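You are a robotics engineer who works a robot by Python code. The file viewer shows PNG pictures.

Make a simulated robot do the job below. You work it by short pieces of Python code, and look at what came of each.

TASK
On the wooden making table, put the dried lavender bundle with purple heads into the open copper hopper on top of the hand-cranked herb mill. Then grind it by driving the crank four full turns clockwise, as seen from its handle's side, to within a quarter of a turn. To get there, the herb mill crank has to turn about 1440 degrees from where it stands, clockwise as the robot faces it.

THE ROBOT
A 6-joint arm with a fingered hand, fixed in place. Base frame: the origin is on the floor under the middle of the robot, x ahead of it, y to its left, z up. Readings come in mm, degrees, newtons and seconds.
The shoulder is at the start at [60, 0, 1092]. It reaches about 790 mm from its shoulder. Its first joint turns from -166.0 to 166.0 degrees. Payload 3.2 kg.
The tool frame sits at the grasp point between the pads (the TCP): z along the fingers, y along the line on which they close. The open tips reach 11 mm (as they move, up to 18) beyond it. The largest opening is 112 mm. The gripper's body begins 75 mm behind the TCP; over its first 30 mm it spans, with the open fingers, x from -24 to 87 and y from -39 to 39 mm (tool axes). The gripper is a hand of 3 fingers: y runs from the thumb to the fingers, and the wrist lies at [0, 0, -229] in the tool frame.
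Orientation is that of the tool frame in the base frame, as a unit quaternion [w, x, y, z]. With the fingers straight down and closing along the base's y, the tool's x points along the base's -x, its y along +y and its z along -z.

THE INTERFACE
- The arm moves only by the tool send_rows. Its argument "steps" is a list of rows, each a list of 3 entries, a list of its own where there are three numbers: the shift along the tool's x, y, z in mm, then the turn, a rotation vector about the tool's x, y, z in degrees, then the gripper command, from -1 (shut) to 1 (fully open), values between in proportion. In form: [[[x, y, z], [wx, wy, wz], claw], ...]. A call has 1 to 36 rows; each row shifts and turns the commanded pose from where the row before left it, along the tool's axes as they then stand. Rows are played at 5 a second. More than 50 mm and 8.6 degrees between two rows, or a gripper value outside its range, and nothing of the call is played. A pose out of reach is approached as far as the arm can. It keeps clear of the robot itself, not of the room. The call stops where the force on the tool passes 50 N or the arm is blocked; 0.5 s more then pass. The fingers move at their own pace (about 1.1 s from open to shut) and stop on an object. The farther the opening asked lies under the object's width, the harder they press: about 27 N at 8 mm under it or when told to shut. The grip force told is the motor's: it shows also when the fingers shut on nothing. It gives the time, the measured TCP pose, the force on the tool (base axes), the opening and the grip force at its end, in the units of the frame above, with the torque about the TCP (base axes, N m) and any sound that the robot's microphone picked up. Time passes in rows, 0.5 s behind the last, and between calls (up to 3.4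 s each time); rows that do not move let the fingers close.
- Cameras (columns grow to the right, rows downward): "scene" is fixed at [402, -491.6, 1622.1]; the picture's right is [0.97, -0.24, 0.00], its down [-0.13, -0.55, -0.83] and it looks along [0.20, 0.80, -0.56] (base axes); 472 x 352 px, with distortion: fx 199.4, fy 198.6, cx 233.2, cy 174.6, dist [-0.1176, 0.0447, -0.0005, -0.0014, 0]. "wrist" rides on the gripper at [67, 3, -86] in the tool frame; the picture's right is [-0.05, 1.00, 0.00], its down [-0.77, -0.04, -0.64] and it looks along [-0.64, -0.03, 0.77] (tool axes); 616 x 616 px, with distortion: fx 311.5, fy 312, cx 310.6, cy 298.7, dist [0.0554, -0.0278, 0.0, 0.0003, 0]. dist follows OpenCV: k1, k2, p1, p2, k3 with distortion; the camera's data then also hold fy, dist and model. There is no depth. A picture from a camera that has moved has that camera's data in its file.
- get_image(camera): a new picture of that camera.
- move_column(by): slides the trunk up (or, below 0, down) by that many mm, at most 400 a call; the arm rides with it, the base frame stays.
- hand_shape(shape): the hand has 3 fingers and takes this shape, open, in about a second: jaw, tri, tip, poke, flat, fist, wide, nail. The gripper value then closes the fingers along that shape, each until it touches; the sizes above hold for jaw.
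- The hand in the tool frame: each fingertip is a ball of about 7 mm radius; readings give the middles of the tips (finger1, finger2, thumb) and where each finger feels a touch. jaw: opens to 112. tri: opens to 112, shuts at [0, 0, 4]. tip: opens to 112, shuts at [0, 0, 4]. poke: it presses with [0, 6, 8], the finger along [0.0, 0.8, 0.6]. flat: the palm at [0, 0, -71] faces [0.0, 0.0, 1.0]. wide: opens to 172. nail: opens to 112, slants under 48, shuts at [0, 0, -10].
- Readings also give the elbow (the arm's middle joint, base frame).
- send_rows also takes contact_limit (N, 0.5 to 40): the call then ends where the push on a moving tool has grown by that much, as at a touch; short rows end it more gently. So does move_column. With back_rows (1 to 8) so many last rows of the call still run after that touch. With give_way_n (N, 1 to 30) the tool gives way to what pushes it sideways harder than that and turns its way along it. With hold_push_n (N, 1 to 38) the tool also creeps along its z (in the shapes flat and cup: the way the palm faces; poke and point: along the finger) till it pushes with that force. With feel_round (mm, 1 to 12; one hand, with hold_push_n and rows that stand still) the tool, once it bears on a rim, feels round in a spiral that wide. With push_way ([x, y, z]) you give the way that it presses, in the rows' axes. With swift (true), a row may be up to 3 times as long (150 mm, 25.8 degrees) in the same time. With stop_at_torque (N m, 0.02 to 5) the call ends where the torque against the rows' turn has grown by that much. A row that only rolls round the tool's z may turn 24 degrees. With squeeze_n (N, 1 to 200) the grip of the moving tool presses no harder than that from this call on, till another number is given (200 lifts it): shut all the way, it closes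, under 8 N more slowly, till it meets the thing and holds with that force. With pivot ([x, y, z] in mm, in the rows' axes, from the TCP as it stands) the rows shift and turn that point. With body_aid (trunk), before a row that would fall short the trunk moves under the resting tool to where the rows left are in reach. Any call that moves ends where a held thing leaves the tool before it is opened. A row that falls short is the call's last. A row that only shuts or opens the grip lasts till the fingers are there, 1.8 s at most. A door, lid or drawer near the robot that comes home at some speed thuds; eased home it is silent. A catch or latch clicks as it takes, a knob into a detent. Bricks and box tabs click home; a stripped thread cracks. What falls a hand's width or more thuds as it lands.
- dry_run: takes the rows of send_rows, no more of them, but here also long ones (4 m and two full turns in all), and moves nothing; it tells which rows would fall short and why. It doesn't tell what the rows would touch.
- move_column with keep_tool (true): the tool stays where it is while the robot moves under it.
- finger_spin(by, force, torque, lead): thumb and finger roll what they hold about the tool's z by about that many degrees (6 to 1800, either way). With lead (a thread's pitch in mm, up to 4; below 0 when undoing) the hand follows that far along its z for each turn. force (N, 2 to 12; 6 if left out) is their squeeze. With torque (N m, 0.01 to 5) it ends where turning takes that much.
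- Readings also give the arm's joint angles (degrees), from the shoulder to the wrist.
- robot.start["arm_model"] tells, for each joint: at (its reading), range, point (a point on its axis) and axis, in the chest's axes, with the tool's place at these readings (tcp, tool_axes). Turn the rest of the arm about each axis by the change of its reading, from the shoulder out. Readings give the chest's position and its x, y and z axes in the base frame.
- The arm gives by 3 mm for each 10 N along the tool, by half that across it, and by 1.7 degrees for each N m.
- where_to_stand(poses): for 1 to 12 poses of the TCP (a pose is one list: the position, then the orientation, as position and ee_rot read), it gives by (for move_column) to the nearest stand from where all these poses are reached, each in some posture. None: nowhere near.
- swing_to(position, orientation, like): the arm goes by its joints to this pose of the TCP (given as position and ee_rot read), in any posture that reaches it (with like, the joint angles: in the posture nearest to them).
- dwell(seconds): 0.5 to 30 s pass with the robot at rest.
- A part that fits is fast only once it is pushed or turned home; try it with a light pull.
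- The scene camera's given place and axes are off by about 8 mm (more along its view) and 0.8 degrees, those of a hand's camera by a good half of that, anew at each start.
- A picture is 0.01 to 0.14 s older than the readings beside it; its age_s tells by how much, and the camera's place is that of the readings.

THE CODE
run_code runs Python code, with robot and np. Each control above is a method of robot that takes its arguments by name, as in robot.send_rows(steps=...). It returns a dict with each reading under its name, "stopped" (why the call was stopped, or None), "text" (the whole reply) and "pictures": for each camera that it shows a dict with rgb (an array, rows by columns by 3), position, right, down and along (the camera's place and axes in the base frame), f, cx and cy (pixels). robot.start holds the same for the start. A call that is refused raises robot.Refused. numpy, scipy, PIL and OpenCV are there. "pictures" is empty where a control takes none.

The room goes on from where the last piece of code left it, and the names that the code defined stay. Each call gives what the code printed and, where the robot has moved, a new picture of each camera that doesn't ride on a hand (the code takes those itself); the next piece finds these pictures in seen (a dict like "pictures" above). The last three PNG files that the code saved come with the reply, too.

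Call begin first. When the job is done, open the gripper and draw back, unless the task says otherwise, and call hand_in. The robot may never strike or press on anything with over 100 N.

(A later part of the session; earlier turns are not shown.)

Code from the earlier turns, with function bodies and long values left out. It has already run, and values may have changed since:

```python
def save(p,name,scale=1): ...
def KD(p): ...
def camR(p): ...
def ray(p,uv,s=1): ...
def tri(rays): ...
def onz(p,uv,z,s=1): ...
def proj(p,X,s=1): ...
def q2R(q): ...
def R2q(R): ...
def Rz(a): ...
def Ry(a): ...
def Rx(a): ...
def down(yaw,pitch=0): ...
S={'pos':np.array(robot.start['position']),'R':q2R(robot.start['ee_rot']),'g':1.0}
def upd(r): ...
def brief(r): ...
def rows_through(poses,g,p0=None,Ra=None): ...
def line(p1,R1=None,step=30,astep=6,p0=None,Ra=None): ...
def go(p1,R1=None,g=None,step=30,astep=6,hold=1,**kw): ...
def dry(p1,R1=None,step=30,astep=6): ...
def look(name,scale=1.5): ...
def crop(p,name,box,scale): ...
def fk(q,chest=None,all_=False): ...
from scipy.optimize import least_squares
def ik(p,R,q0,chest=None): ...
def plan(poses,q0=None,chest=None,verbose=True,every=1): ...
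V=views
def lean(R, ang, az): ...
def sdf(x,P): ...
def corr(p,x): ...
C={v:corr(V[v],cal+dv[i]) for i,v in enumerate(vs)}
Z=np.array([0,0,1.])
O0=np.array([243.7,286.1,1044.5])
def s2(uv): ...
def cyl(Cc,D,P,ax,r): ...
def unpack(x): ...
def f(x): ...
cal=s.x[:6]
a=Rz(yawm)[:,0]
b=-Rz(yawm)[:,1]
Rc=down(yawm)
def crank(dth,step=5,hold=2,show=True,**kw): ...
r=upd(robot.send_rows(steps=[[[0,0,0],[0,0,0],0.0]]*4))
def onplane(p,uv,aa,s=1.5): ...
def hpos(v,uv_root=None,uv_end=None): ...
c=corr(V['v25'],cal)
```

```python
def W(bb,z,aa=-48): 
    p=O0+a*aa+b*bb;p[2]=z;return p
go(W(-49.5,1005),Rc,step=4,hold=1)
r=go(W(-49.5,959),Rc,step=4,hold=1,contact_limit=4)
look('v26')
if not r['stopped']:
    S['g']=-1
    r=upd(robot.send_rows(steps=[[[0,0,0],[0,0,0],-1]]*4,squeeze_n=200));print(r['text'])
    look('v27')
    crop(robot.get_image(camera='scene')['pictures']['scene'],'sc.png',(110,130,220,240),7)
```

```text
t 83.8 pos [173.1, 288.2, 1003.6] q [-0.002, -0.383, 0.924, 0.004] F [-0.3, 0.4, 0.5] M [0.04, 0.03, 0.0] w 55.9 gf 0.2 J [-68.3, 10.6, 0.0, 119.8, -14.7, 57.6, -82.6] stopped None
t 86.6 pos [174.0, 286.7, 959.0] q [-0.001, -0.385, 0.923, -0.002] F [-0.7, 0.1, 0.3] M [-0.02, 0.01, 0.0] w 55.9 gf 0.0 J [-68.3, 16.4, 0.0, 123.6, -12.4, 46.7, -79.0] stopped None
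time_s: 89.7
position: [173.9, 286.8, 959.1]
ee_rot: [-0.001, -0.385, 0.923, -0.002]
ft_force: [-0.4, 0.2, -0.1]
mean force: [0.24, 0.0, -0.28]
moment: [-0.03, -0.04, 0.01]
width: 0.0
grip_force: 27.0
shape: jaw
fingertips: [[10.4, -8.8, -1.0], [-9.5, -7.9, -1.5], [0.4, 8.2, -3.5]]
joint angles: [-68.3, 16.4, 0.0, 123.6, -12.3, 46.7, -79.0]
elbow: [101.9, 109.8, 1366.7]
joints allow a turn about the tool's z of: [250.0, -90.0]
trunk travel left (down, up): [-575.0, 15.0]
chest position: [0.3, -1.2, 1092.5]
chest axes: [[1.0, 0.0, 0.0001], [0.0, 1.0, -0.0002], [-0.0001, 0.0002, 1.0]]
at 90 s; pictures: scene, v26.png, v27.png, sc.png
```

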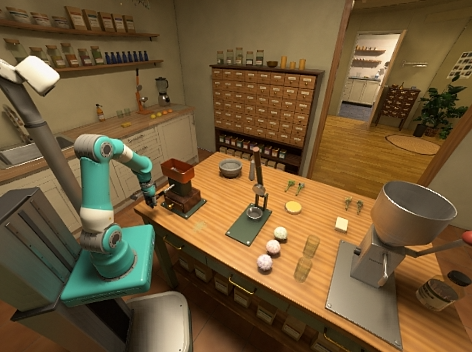

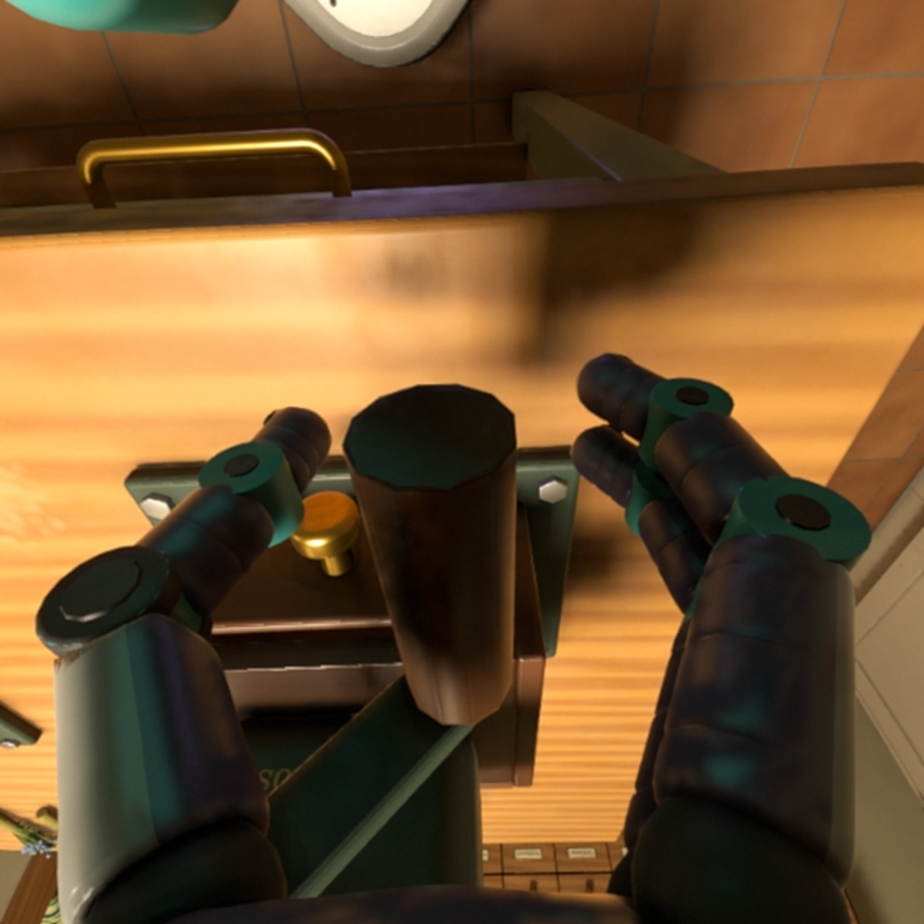

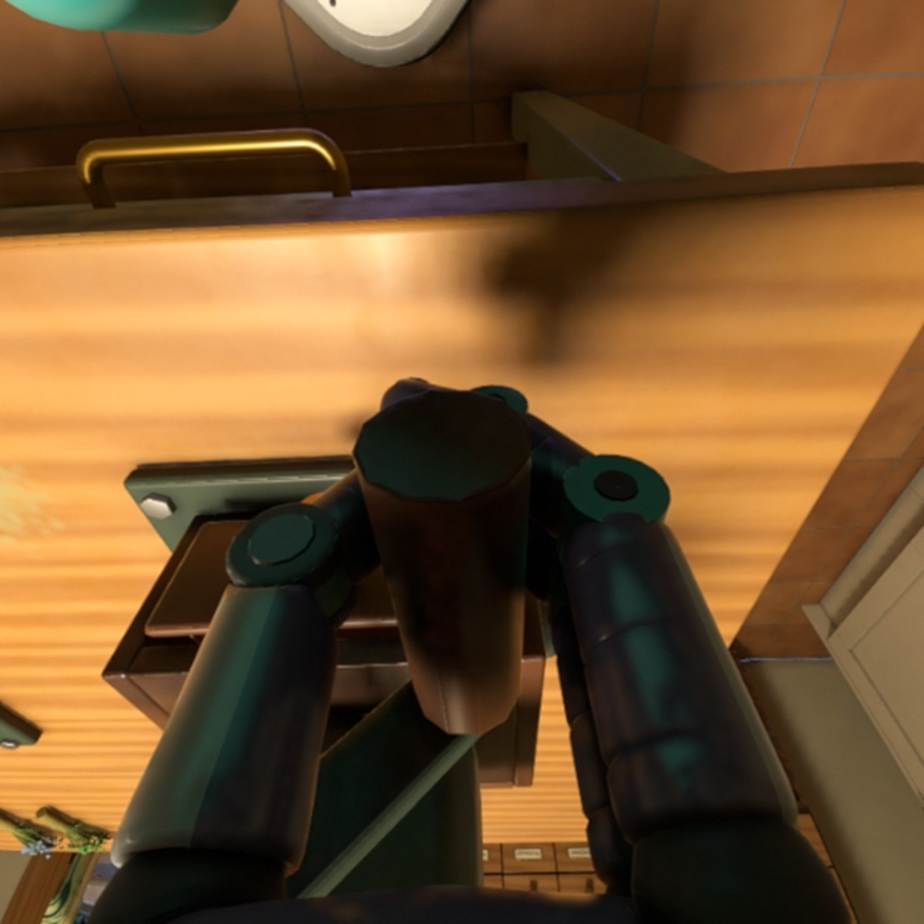

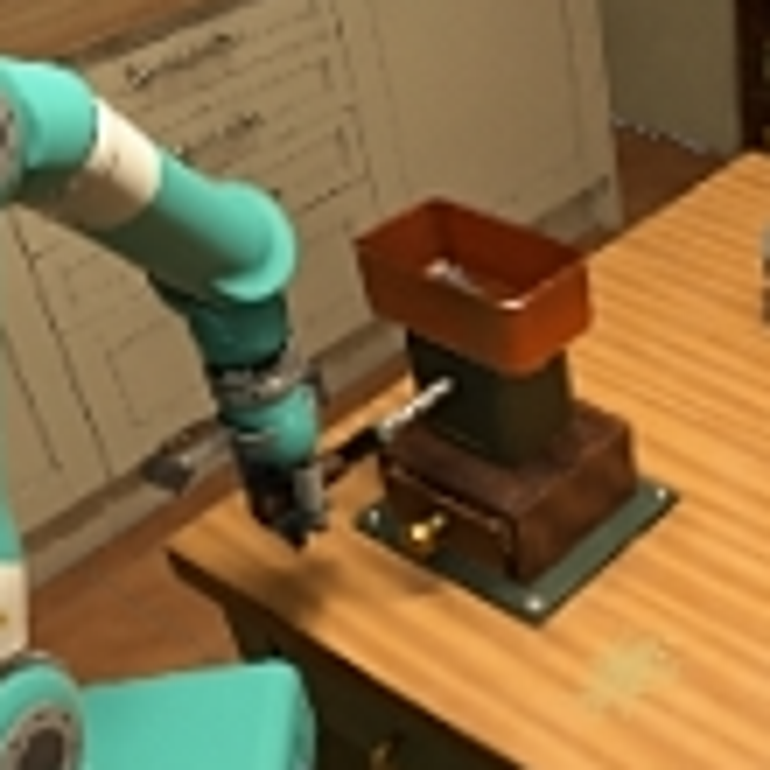

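```python
kn,e=tri([ray(corr(V['v26'],cal),(327,517),1.5),ray(corr(V['v23'],cal),(383,478),1.5),ray(C['v20'],(672,617),2),ray(C['v0'],(496,341),1.5)]);print('knob',(kn-O0)@a,(kn-O0)@b,kn[2],e)
print(hpos('v26',(463,700),(430,435)),hpos('v27',(470,708),(443,445)))
G=dict(cb=0.3,cz=1035.5,r=66.5,k0=-42,Ay=7,Az=16)
def tcp_at(th):
    t=np.radians(th);hy=G['r']*np.sin(t);hz=G['r']*np.cos(t)
    ky=-G['Ay']*np.cos(t);kz=G['k0']+G['Az']*np.sin(t)
    return W(G['cb']-(hy-ky),G['cz']-(hz-kz))
S['th']=51.0;S['cmd']=S['pos'].copy()
def drive(th1,step=6,hold=2,**kw):
    n=int(np.ceil(abs(th1-S['th'])/step));ths=np.linspace(S['th'],th1,n+1)[1:]
    P=[(tcp_at(t),Rc) for t in ths];P+=[P[-1]]*hold
    r=upd(robot.send_rows(steps=rows_through(P,-1,p0=S['cmd'],Ra=Rc),**kw))
    short='out of reach' in r['text']
    if not r['stopped'] and not short: S['th']=th1;S['cmd']=P[-1][0]
    else: S['cmd']=S['pos'].copy()
    t=np.radians(th1);er=-b*np.sin(t)-Z*np.cos(t);et=-b*np.cos(t)+Z*np.sin(t);F=np.array(r.get('mean force',r['ft_force']));d=S['pos']-P[-1][0]
    print('th %.0f err(a,b,z)'%th1,np.array([d@a,d@b,d[2]]),'| F tan %.1f rad %.1f ax %.1f | w %.1f'%(F@et,F@er,F@a,r['width']),'tips',[x[1] for x in r['fingertips']],'touch',r.get('touch'),r['stopped'],[l for l in r['text'].split('\n') if 'sound' in l or 'reach' in l or 'hear' in l])
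    return not r['stopped'] and not short
for th in (70,90):
    if not drive(th,step=4,contact_limit=20): break
look('v28')
```

```text
knob 15.123478873325979 3.5817590581663508 924.9217356776301 [2.  1.9 3.4 3.7]
[array([-49.1, 992.7]), array([-50.1, 999. ])] [array([-51. , 994.9]), array([ -51.7, 1000.6])]
th 70 err(a,b,z) [ 1.3 -0.6 -0.4] | F tan -3.7 rad 1.1 ax 0.1 | w 0.0 tips [-9.6, -9.8, 10.0] touch [None, None, [0.3, -7.8, -21.1]] None []
th 90 err(a,b,z) [0.4 0.1 1.5] | F tan -3.9 rad -0.6 ax -0.1 | w 0.0 tips [-9.6, -10.4, 10.9] touch [None, None, [0.5, -7.4, -19.5]] None []
at 93 s; pictures: scene, v28.png
```

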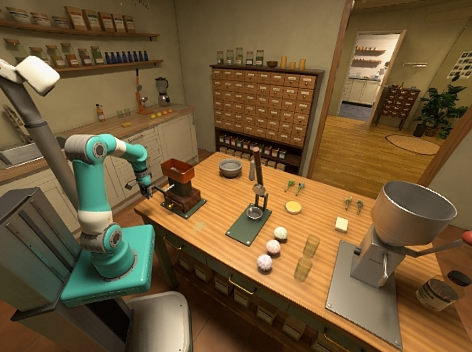

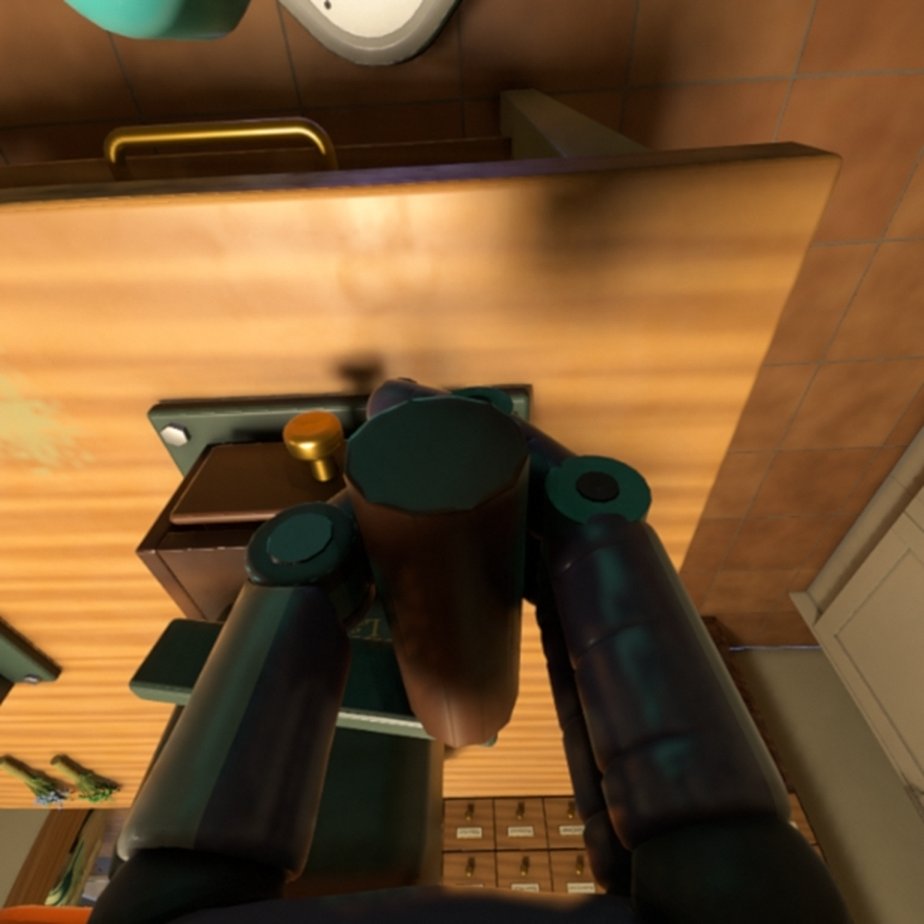

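```python
print(hpos('v28',(463,718),(437,453)),S['pos'][2])
G['k0']=-45;G['Az']=13;G['Ay']=5
for th in (120,150,180):
    if not drive(th,step=5,contact_limit=20): break
look('v29')
```

```text
[array([ -67.6, 1051.7]), array([ -67.2, 1056.8])] 1011.0
th 120 err(a,b,z) [ 1.6 -1.2  1.5] | F tan -3.7 rad 1.7 ax 0.0 | w 0.0 tips [-9.6, -10.4, 10.9] touch [None, None, [-0.2, -5.0, -15.2]] None []
th 150 err(a,b,z) [ 0.9 -0.3  0.8] | F tan -2.6 rad 1.4 ax -0.5 | w 0.0 tips [-10.4, -10.4, 11.1] touch [[9.6, 15.1, -38.4], [-9.4, 15.3, -38.8], None] None []
th 180 err(a,b,z) [ 0.3 -1.4  1.5] | F tan -2.1 rad 0.9 ax 0.2 | w 0.0 tips [-11.8, -11.1, 11.1] touch [[10.6, 15.2, -43.5], [-9.7, 14.6, -43.3], None] None []
at 100 s; pictures: scene, v29.png
```

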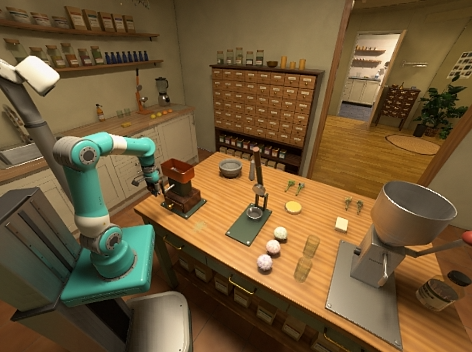

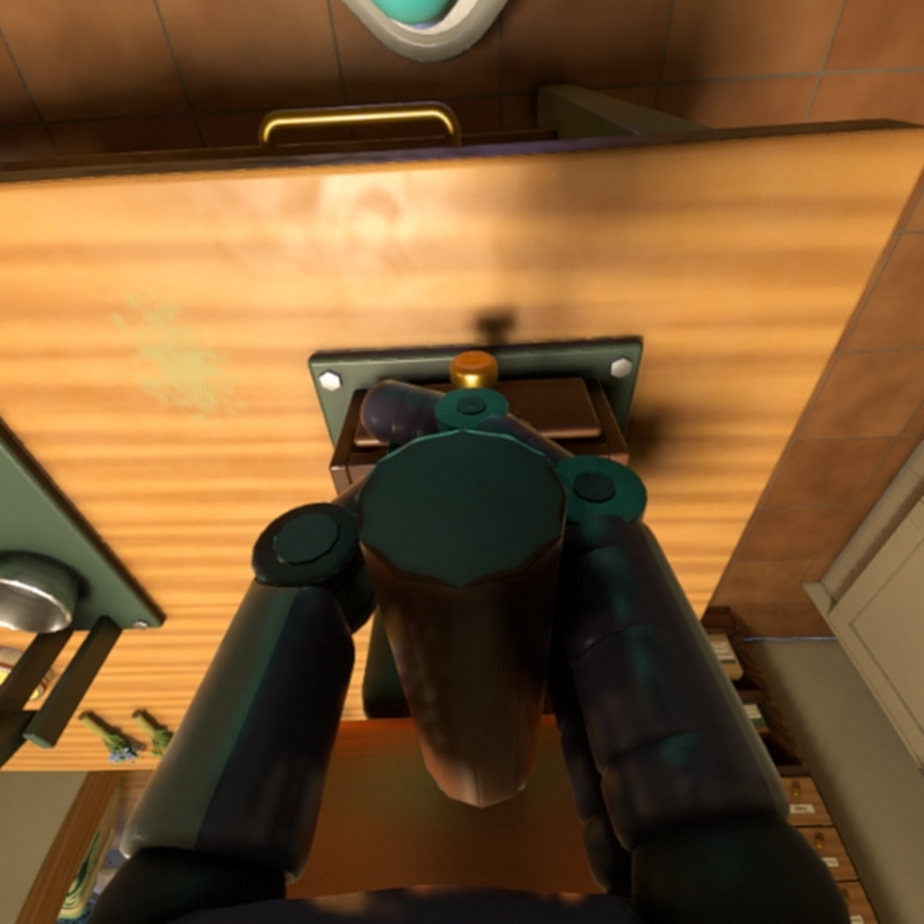

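```python
G.update(r=67.2,cz=1035,Ay=3.5)
for th in (205,230,250,270):
    if not drive(th,step=5,contact_limit=20): break
look('v30')
crop(robot.get_image(camera='scene')['pictures']['scene'],'sc.png',(110,130,220,240),7)
```

```text
th 205 err(a,b,z) [ 0.2 -0.1 -0.1] | F tan -2.0 rad -0.4 ax -0.3 | w 0.0 tips [-12.1, -11.1, 11.1] touch [[9.8, 15.9, -49.0], [-10.3, 16.2, -49.0], None] None []
th 230 err(a,b,z) [ 0.9 -0.9  1.9] | F tan -1.4 rad -1.2 ax -0.1 | w 0.0 tips [-12.1, -11.1, 13.4] touch [[9.8, 16.1, -54.5], [-10.6, 16.0, -55.0], None] None []
th 250 err(a,b,z) [ 1.2 -0.5  2. ] | F tan -1.3 rad -1.5 ax 0.5 | w 0.0 tips [-12.1, -12.4, 13.4] touch [[10.3, 17.3, -62.9], [-9.5, 17.8, -62.9], None] None []
th 270 err(a,b,z) [0.  1.  1.5] | F tan -2.1 rad 0.9 ax -0.2 | w 0.0 tips [-6.9, -7.1, 7.9] touch None None []
at 112 s; pictures: scene, v30.png, sc.png
```

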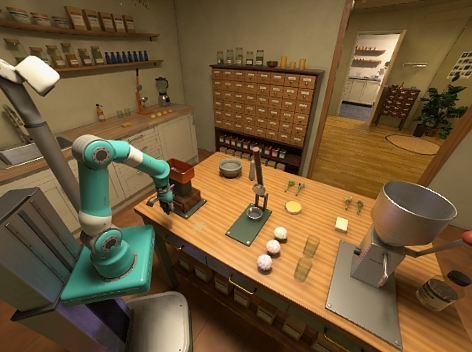

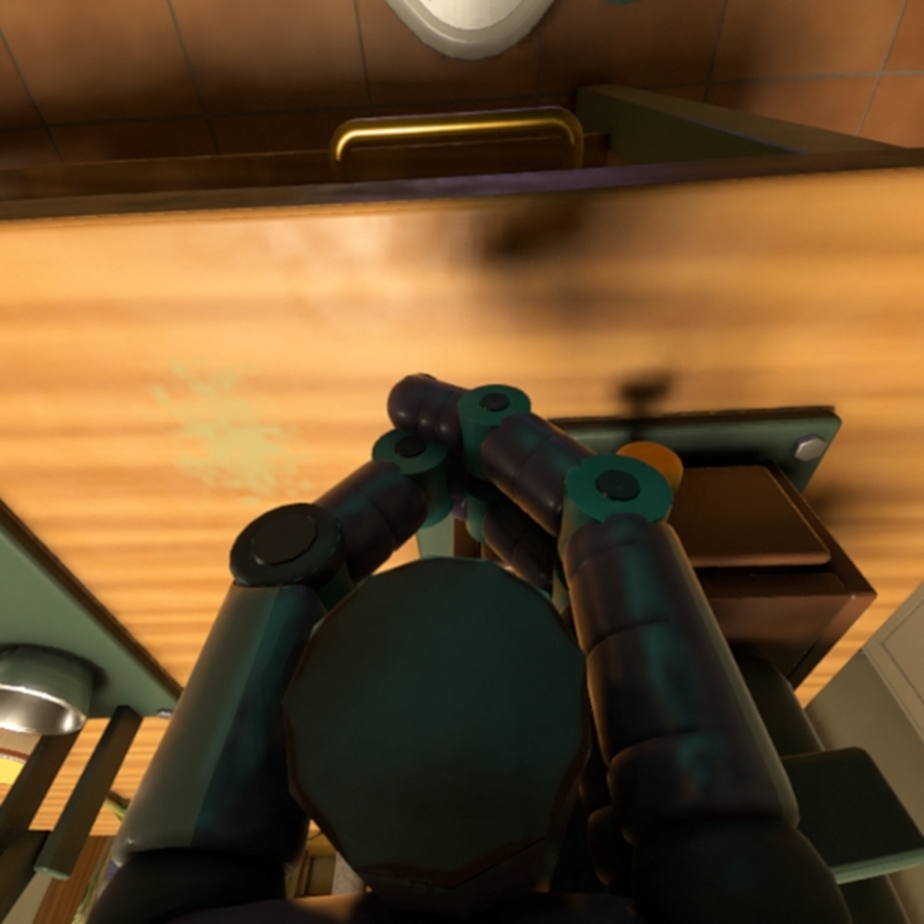

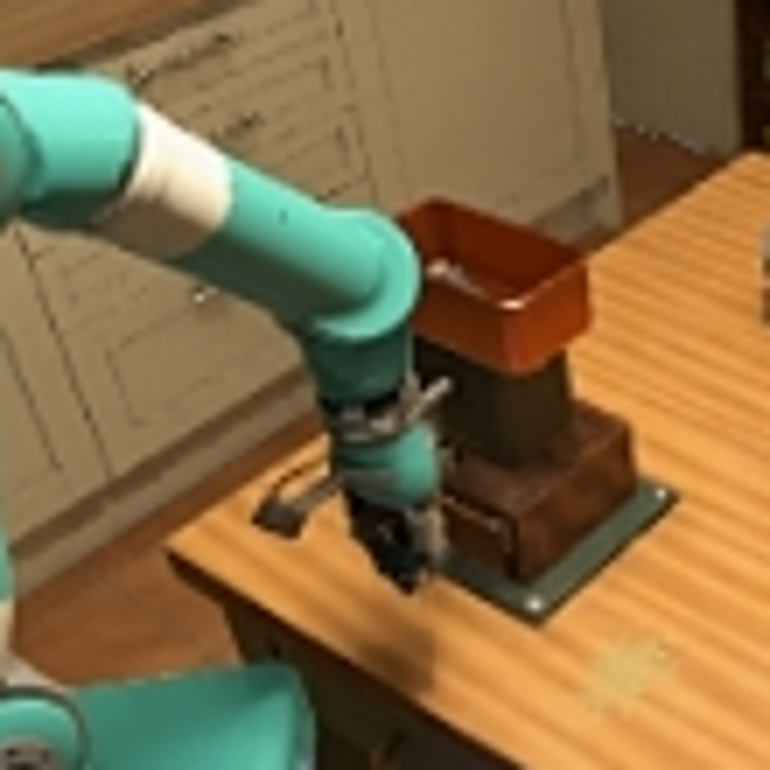

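```python
G['aa']=-54
def tcp_at(th):
    t=np.radians(th);hy=G['r']*np.sin(t);hz=G['r']*np.cos(t)
    ky=-G['Ay']*np.cos(t);kz=G['k0']+G['Az']*np.sin(t)+4*np.cos(t)
    return W(G['cb']-(hy-ky),G['cz']-(hz-kz),G['aa'])
for th in (295,320,340,360):
    if not drive(th,step=5,contact_limit=10): break
look('v31')
crop(robot.get_image(camera='scene')['pictures']['scene'],'sc.png',(110,130,220,240),7)
```

```text
th 295 err(a,b,z) [ 1.2 -0.2  0.7] | F tan -1.3 rad -0.5 ax -0.2 | w 0.0 tips [-6.4, -7.1, 6.8] touch None None []
th 320 err(a,b,z) [ 1.1 10.8  5.1] | F tan -2.3 rad 4.1 ax 0.4 | w 0.0 tips [-11.3, -11.6, 11.5] touch [None, None, [0.0, -17.6, -62.0]] stopped in row 5: the force on the tool changed by as much as was asked; the commanded pose now lies on the row's line, as far along as the tool got []
at 119 s; pictures: scene, v31.png, sc.png
```

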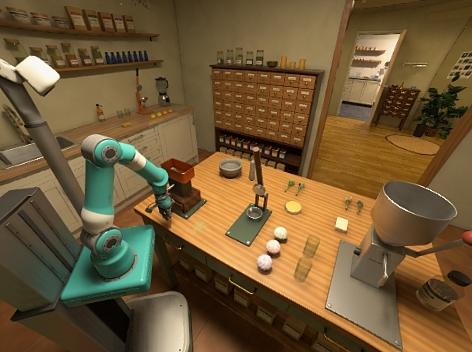

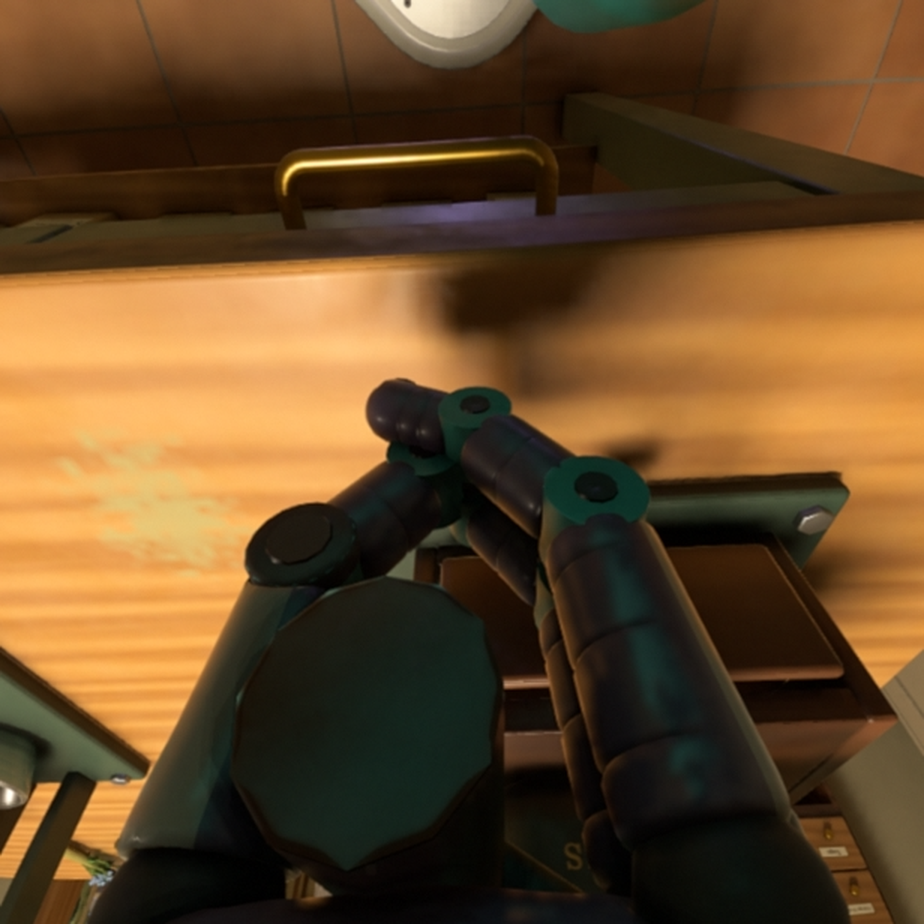

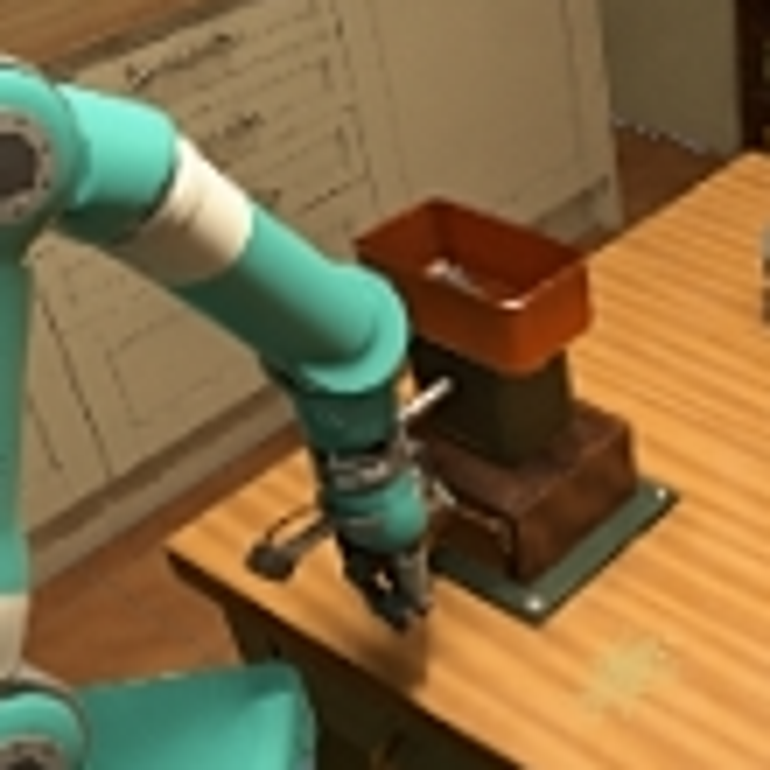

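```python
ths=np.arange(295,321);th_now=ths[np.argmin([np.linalg.norm(tcp_at(t)-S['pos']) for t in ths])];print(th_now,S['pos']-tcp_at(th_now))
G.update(k0=-47,Az=15,Ay=3.5)
def tcp_at(th):
    t=np.radians(th);hy=G['r']*np.sin(t);hz=G['r']*np.cos(t)
    ky=-G['Ay']*np.cos(t);kz=G['k0']+G['Az']*np.sin(np.pi/2*np.clip(np.sin(t)/np.sin(np.radians(45)),-1,1))
    return W(G['cb']-(hy-ky),G['cz']-(hz-kz),G['aa'])
S['th']=float(th_now)-6
for th in (320,340,360):
    if not drive(th,step=4,contact_limit=15): break
look('v32')
crop(robot.get_image(camera='scene')['pictures']['scene'],'sc.png',(110,130,220,240),7)
```

```text
309 [ 1.6 -0.1 -1.8]
th 320 err(a,b,z) [0.6 0.5 1.6] | F tan -2.1 rad 3.5 ax 0.9 | w 0.0 tips [-12.3, -11.9, 11.3] touch [None, None, [-0.3, -17.2, -63.3]] None []
th 340 err(a,b,z) [ 1.2 -0.2  0.2] | F tan -2.2 rad 2.6 ax -0.0 | w 0.0 tips [-12.3, -11.9, 11.3] touch [None, None, [-0.1, -16.1, -55.5]] None []
th 360 err(a,b,z) [-0.4 -0.5  1. ] | F tan -2.4 rad 0.9 ax 0.2 | w 0.0 tips [-12.6, -12.9, 11.3] touch [None, None, [0.6, -14.7, -44.6]] None []
at 129 s; pictures: scene, v32.png, sc.png
```

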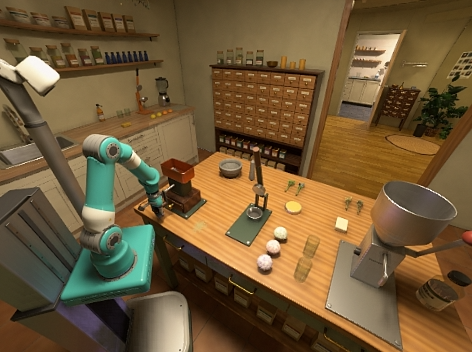

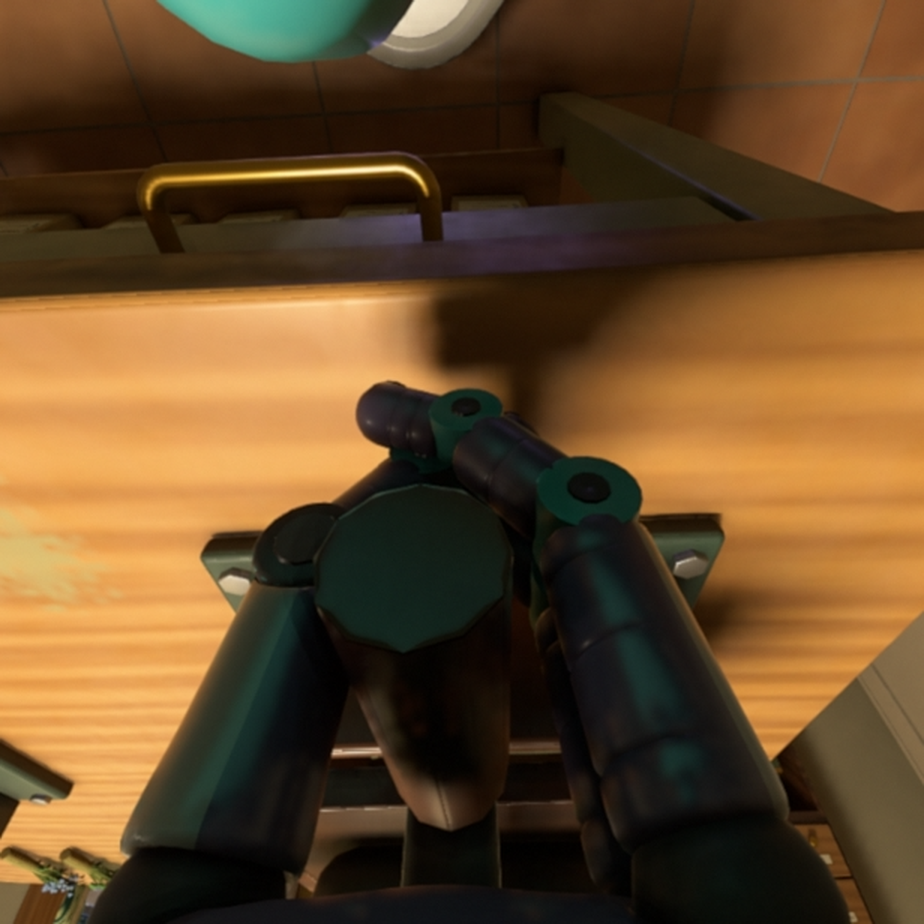

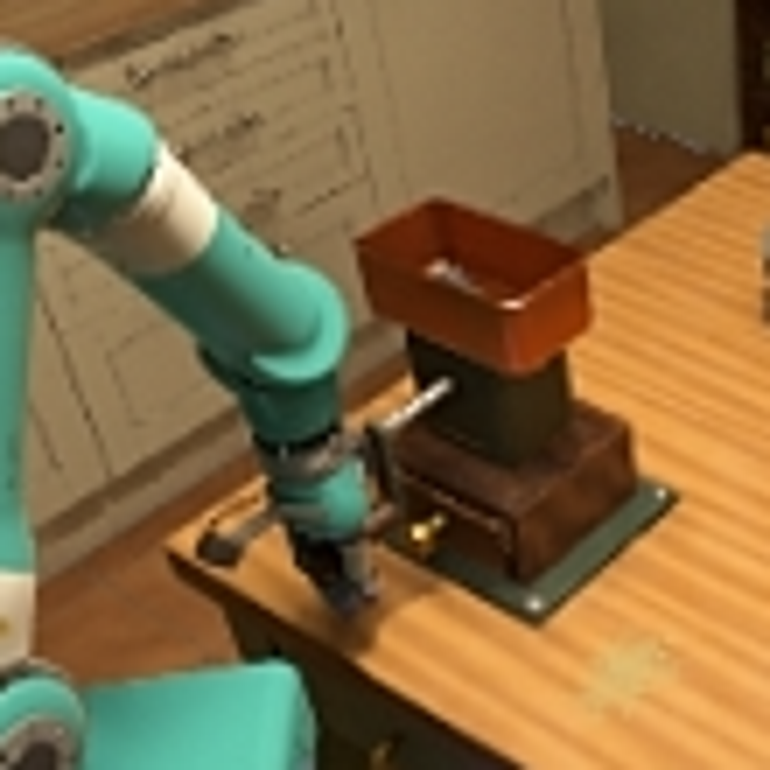

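```python
def tcp_at(th):
    t=np.radians(th);hy=G['r']*np.sin(t);hz=G['r']*np.cos(t)
    ky=-G['Ay']*np.cos(t)**3;kz=G['k0']+G['Az']*np.sin(np.pi/2*np.clip(np.sin(t)/np.sin(np.radians(45)),-1,1))
    return W(G['cb']-(hy-ky),G['cz']-(hz-kz),G['aa'])
for th in range(405,721,45):
    if not drive(th,step=4,contact_limit=20): break
    if th==540: look('v33')
look('v34')
```

```text
th 405 err(a,b,z) [-0.4 -2.5  1. ] | F tan -3.5 rad 9.5 ax 0.2 | w 0.0 tips [-12.6, -12.9, 11.3] touch [[6.8, 6.5, -18.9], [-7.5, 7.2, -18.6], [0.4, -6.8, -22.4]] None []
th 450 err(a,b,z) [-0.6 -0.3  2.9] | F tan -3.4 rad -1.2 ax -0.5 | w 0.0 tips [-13.2, -14.3, 13.3] touch [None, None, [-0.2, -5.1, -17.6]] None []
th 495 err(a,b,z) [ 0.7  0.5 -1.3] | F tan -3.4 rad -7.8 ax 0.8 | w 0.0 tips [-13.8, -13.9, 13.4] touch [None, None, [-0.1, -8.0, -22.3]] None []
th 540 err(a,b,z) [-1.  -1.   0.3] | F tan -2.3 rad 0.7 ax 0.7 | w 0.0 tips [-13.8, -13.9, 13.4] touch [[9.9, 14.5, -44.6], [-9.9, 14.7, -44.5], None] None []
th 585 err(a,b,z) [ 0.1 -1.9  2.1] | F tan -1.4 rad -0.0 ax -0.4 | w 0.0 tips [-13.8, -13.9, 14.1] touch [[10.8, 15.3, -62.7], [-9.9, 16.4, -62.9], None] None []
th 630 err(a,b,z) [ 1.5 -0.   2.4] | F tan -1.1 rad 0.4 ax 0.6 | w 0.0 tips [-8.1, -6.8, 6.4] touch None None []
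th 675 err(a,b,z) [-1.2 -1.4  1.6] | F tan -1.3 rad 0.7 ax -0.0 | w 0.0 tips [-10.8, -10.8, 10.6] touch [None, None, [0.6, -16.2, -64.2]] None []
th 720 err(a,b,z) [-0.9  0.6  1. ] | F tan -2.4 rad 1.3 ax -0.1 | w 0.0 tips [-11.5, -12.5, 11.1] touch [None, None, [-0.1, -15.0, -43.2]] None []
at 159 s; pictures: scene, v33.png, v34.png
```

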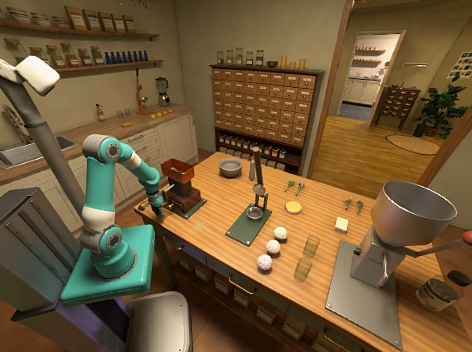

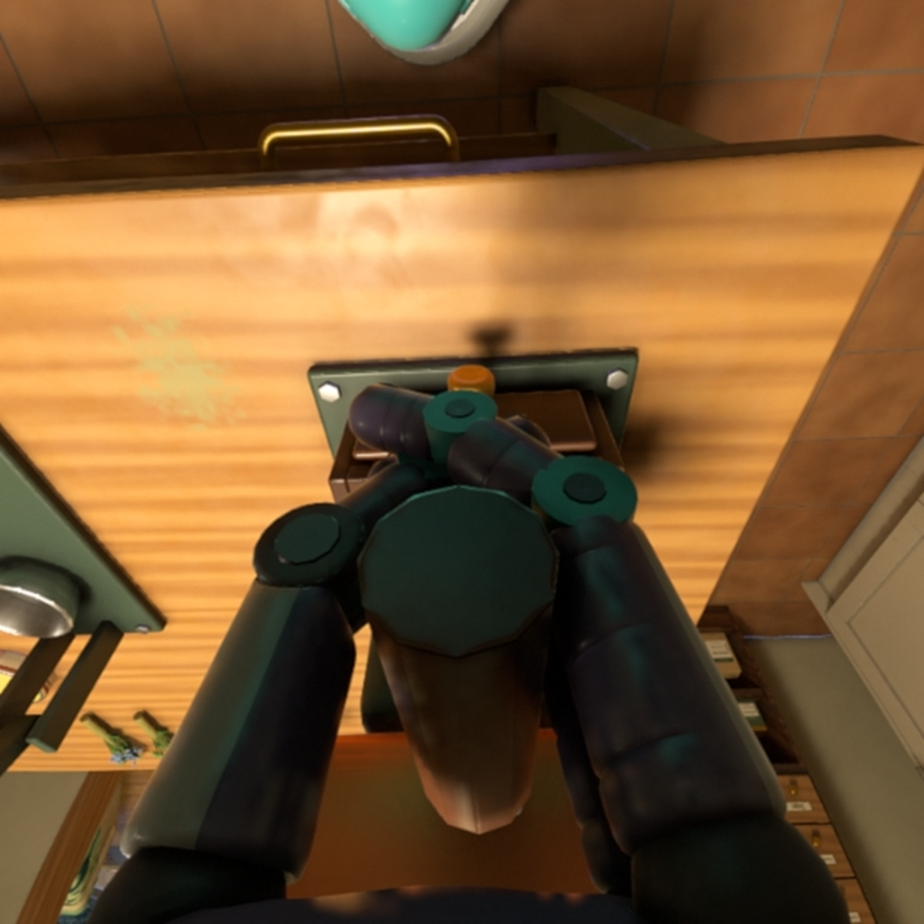

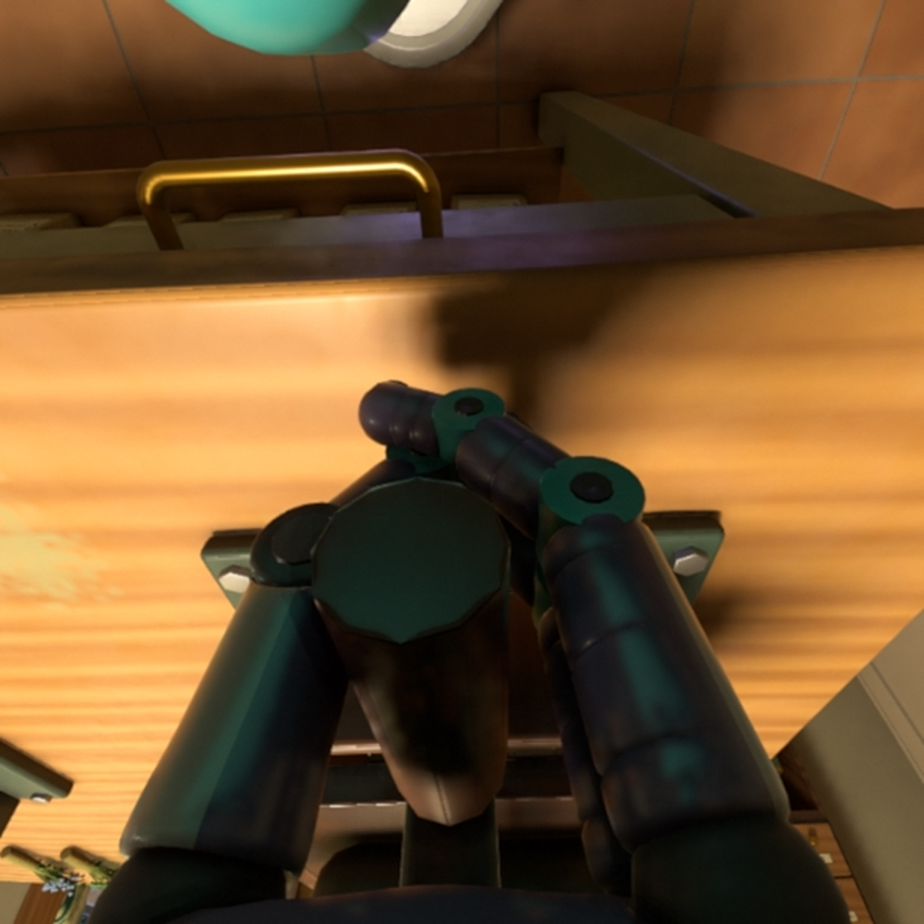

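```python
def tcp_at(th):
    t=np.radians(th);hy=G['r']*np.sin(t);hz=G['r']*np.cos(t);s_=np.sin(t)
    ky=-G['Ay']*np.cos(t)**3
    kz=G['k0']+(12*s_ if s_>0 else G['Az']*np.sin(np.pi/2*np.clip(s_/np.sin(np.radians(45)),-1,1)))
    return W(G['cb']-(hy-ky),G['cz']-(hz-kz),G['aa'])
for th in range(765,1081,45):
    if not drive(th,step=4,contact_limit=20): break
    if th==900: look('v35')
look('v36')
```

```text
th 765 err(a,b,z) [ 0.1 -1.4  1.2] | F tan -3.9 rad 0.9 ax -0.0 | w 0.0 tips [-12.3, -12.5, 11.8] touch [None, None, [-0.3, -5.7, -19.2]] None []
th 810 err(a,b,z) [0.2 0.5 1.4] | F tan -4.0 rad -1.6 ax -0.1 | w 0.0 tips [-12.3, -13.4, 11.7] touch [None, None, [-0.7, -6.0, -18.6]] None []
th 855 err(a,b,z) [ 0.  -2.2  2.3] | F tan -3.1 rad -1.8 ax 0.5 | w 0.0 tips [-13.0, -13.4, 13.3] touch [None, None, [-0.3, -5.2, -17.5]] None []
th 900 err(a,b,z) [ 0.1 -0.3  0.2] | F tan -2.7 rad 0.7 ax -0.3 | w 0.0 tips [-13.0, -13.4, 13.2] touch [[10.3, 14.7, -43.8], [-10.2, 15.4, -44.9], None] None []
th 945 err(a,b,z) [-1.1 -2.8  2.6] | F tan -1.1 rad -0.9 ax -0.2 | w 0.0 tips [-13.5, -13.3, 13.8] touch [[9.6, 16.2, -62.9], [-9.9, 15.7, -62.3], None] None []
th 990 err(a,b,z) [ 0.5 -1.5  1. ] | F tan -1.4 rad 1.0 ax 0.2 | w 0.0 tips [-6.7, -6.8, 8.5] touch None None []
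th 1035 err(a,b,z) [-0.5 -1.   0.9] | F tan -1.3 rad 0.5 ax -0.1 | w 0.0 tips [-10.3, -10.9, 11.2] touch [None, None, [0.2, -16.4, -64.4]] None []
th 1080 err(a,b,z) [1.  1.1 1.5] | F tan -2.3 rad 1.1 ax -1.1 | w 0.0 tips [-11.5, -12.3, 11.0] touch [None, None, [0.4, -15.0, -45.5]] None []
at 188 s; pictures: scene, v35.png, v36.png
```

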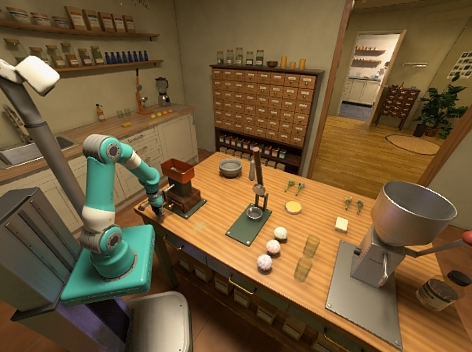

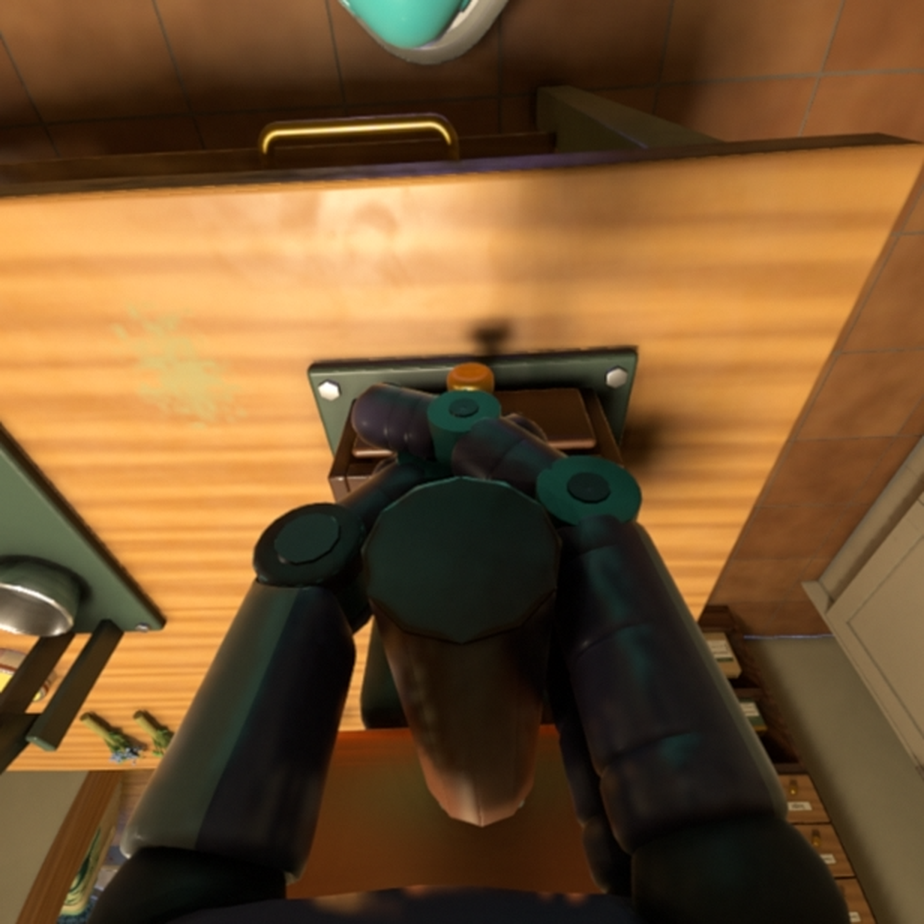

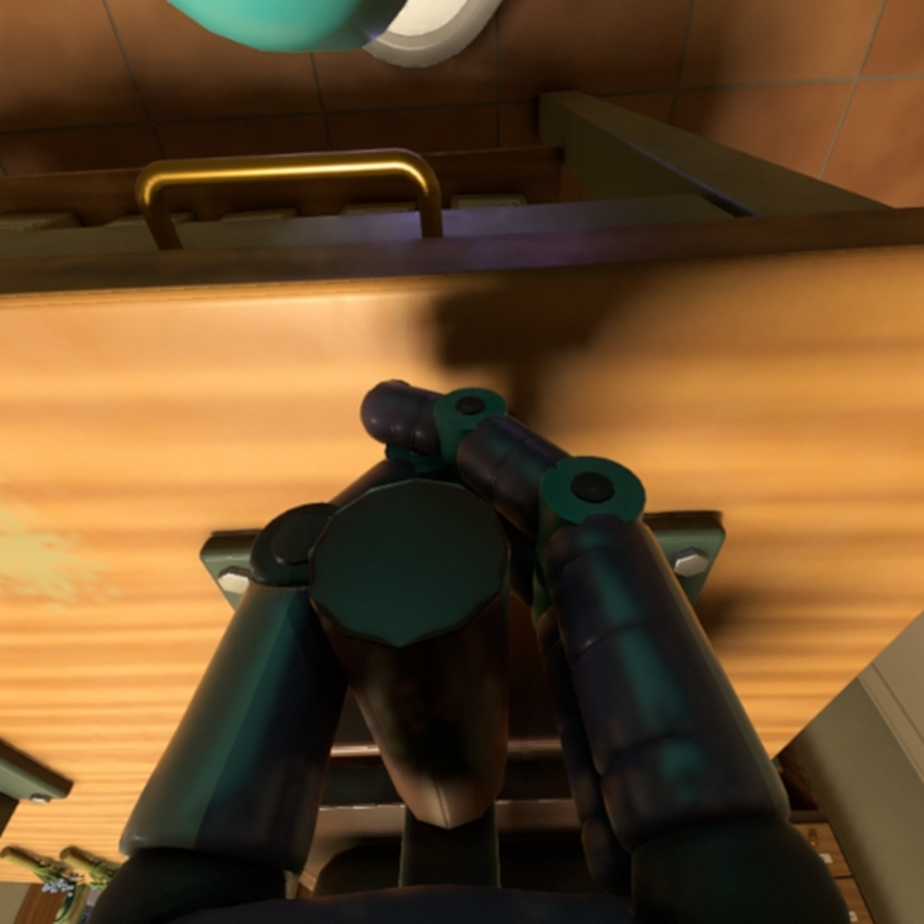

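```python
for th in range(1125,1441,45):
    if not drive(th,step=4,contact_limit=20): break
    if th==1260: look('v37')
look('v38');print(S['th'],S['last']['text'])
```

```text
th 1125 err(a,b,z) [ 0.9 -0.3  1.6] | F tan -3.5 rad 1.0 ax -0.1 | w 0.0 tips [-12.6, -13.2, 12.1] touch [None, None, [-0.1, -6.0, -18.0]] None []
th 1170 err(a,b,z) [0.1 0.  0.6] | F tan -3.6 rad 1.1 ax 0.6 | w 0.0 tips [-12.6, -13.2, 12.1] touch [None, None, [-0.1, -5.0, -17.6]] None []
th 1215 err(a,b,z) [-0.8 -1.9  2.3] | F tan -3.4 rad -0.1 ax 0.8 | w 0.0 tips [-13.4, -12.9, 13.5] touch [None, None, [-0.3, -3.8, -15.3]] None []
th 1260 err(a,b,z) [ 1.  -0.7  2.1] | F tan -2.4 rad 0.9 ax -0.5 | w 0.0 tips [-12.4, -12.9, 13.4] touch [[9.8, 15.3, -44.4], [-10.2, 15.2, -43.8], None] None []
th 1305 err(a,b,z) [ 0.5 -1.6  1.1] | F tan -1.4 rad -0.3 ax -0.2 | w 0.0 tips [-13.7, -14.7, 13.8] touch [[10.3, 17.3, -63.2], [-10.6, 17.8, -63.4], None] None []
th 1350 err(a,b,z) [ 0.4 -0.2  2.8] | F tan -1.3 rad 0.5 ax 0.2 | w 0.0 tips [-7.0, -6.5, 6.9] touch None None []
th 1395 err(a,b,z) [-0.5  0.8  0.9] | F tan -1.4 rad -0.7 ax 0.6 | w 0.0 tips [-11.0, -10.5, 10.6] touch [None, None, [-0.4, -16.5, -64.1]] None []
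th 1440 err(a,b,z) [-0.8  0.5  1.6] | F tan -2.4 rad 1.4 ax 0.0 | w 0.0 tips [-11.1, -12.9, 11.0] touch [None, None, [-0.1, -15.3, -44.8]] None []
1440 time_s: 217.9
position: [203.2, 249.1, 922.4]
ee_rot: [0.001, -0.385, 0.923, 0.002]
ft_force: [0.8, -2.4, -0.7]
mean force: [1.68, -1.66, -1.38]
moment: [0.07, 0.05, -0.03]
width: 0.0
grip_force: 26.9
shape: jaw
fingertips: [[10.6, -11.1, -1.9], [-10.5, -12.9, -1.6], [0.4, 11.0, -3.9]]
touch: [-, -, [-0.1, -15.3, -44.8]]
joint angles: [-60.2, 18.8, 0.0, 131.4, -8.8, 34.3, -83.8]
elbow: [124.5, 112.1, 1360.8]
joints allow a turn about the tool's z of: [250.0, -90.0]
trunk travel left (down, up): [-575.0, 15.0]
chest position: [0.5, -0.6, 1092.4]
chest axes: [[1.0, 0.0001, -0.0001], [-0.0001, 1.0, 0.0], [0.0001, 0.0, 1.0]]
at 219 s; pictures: scene, v37.png, v38.png
```

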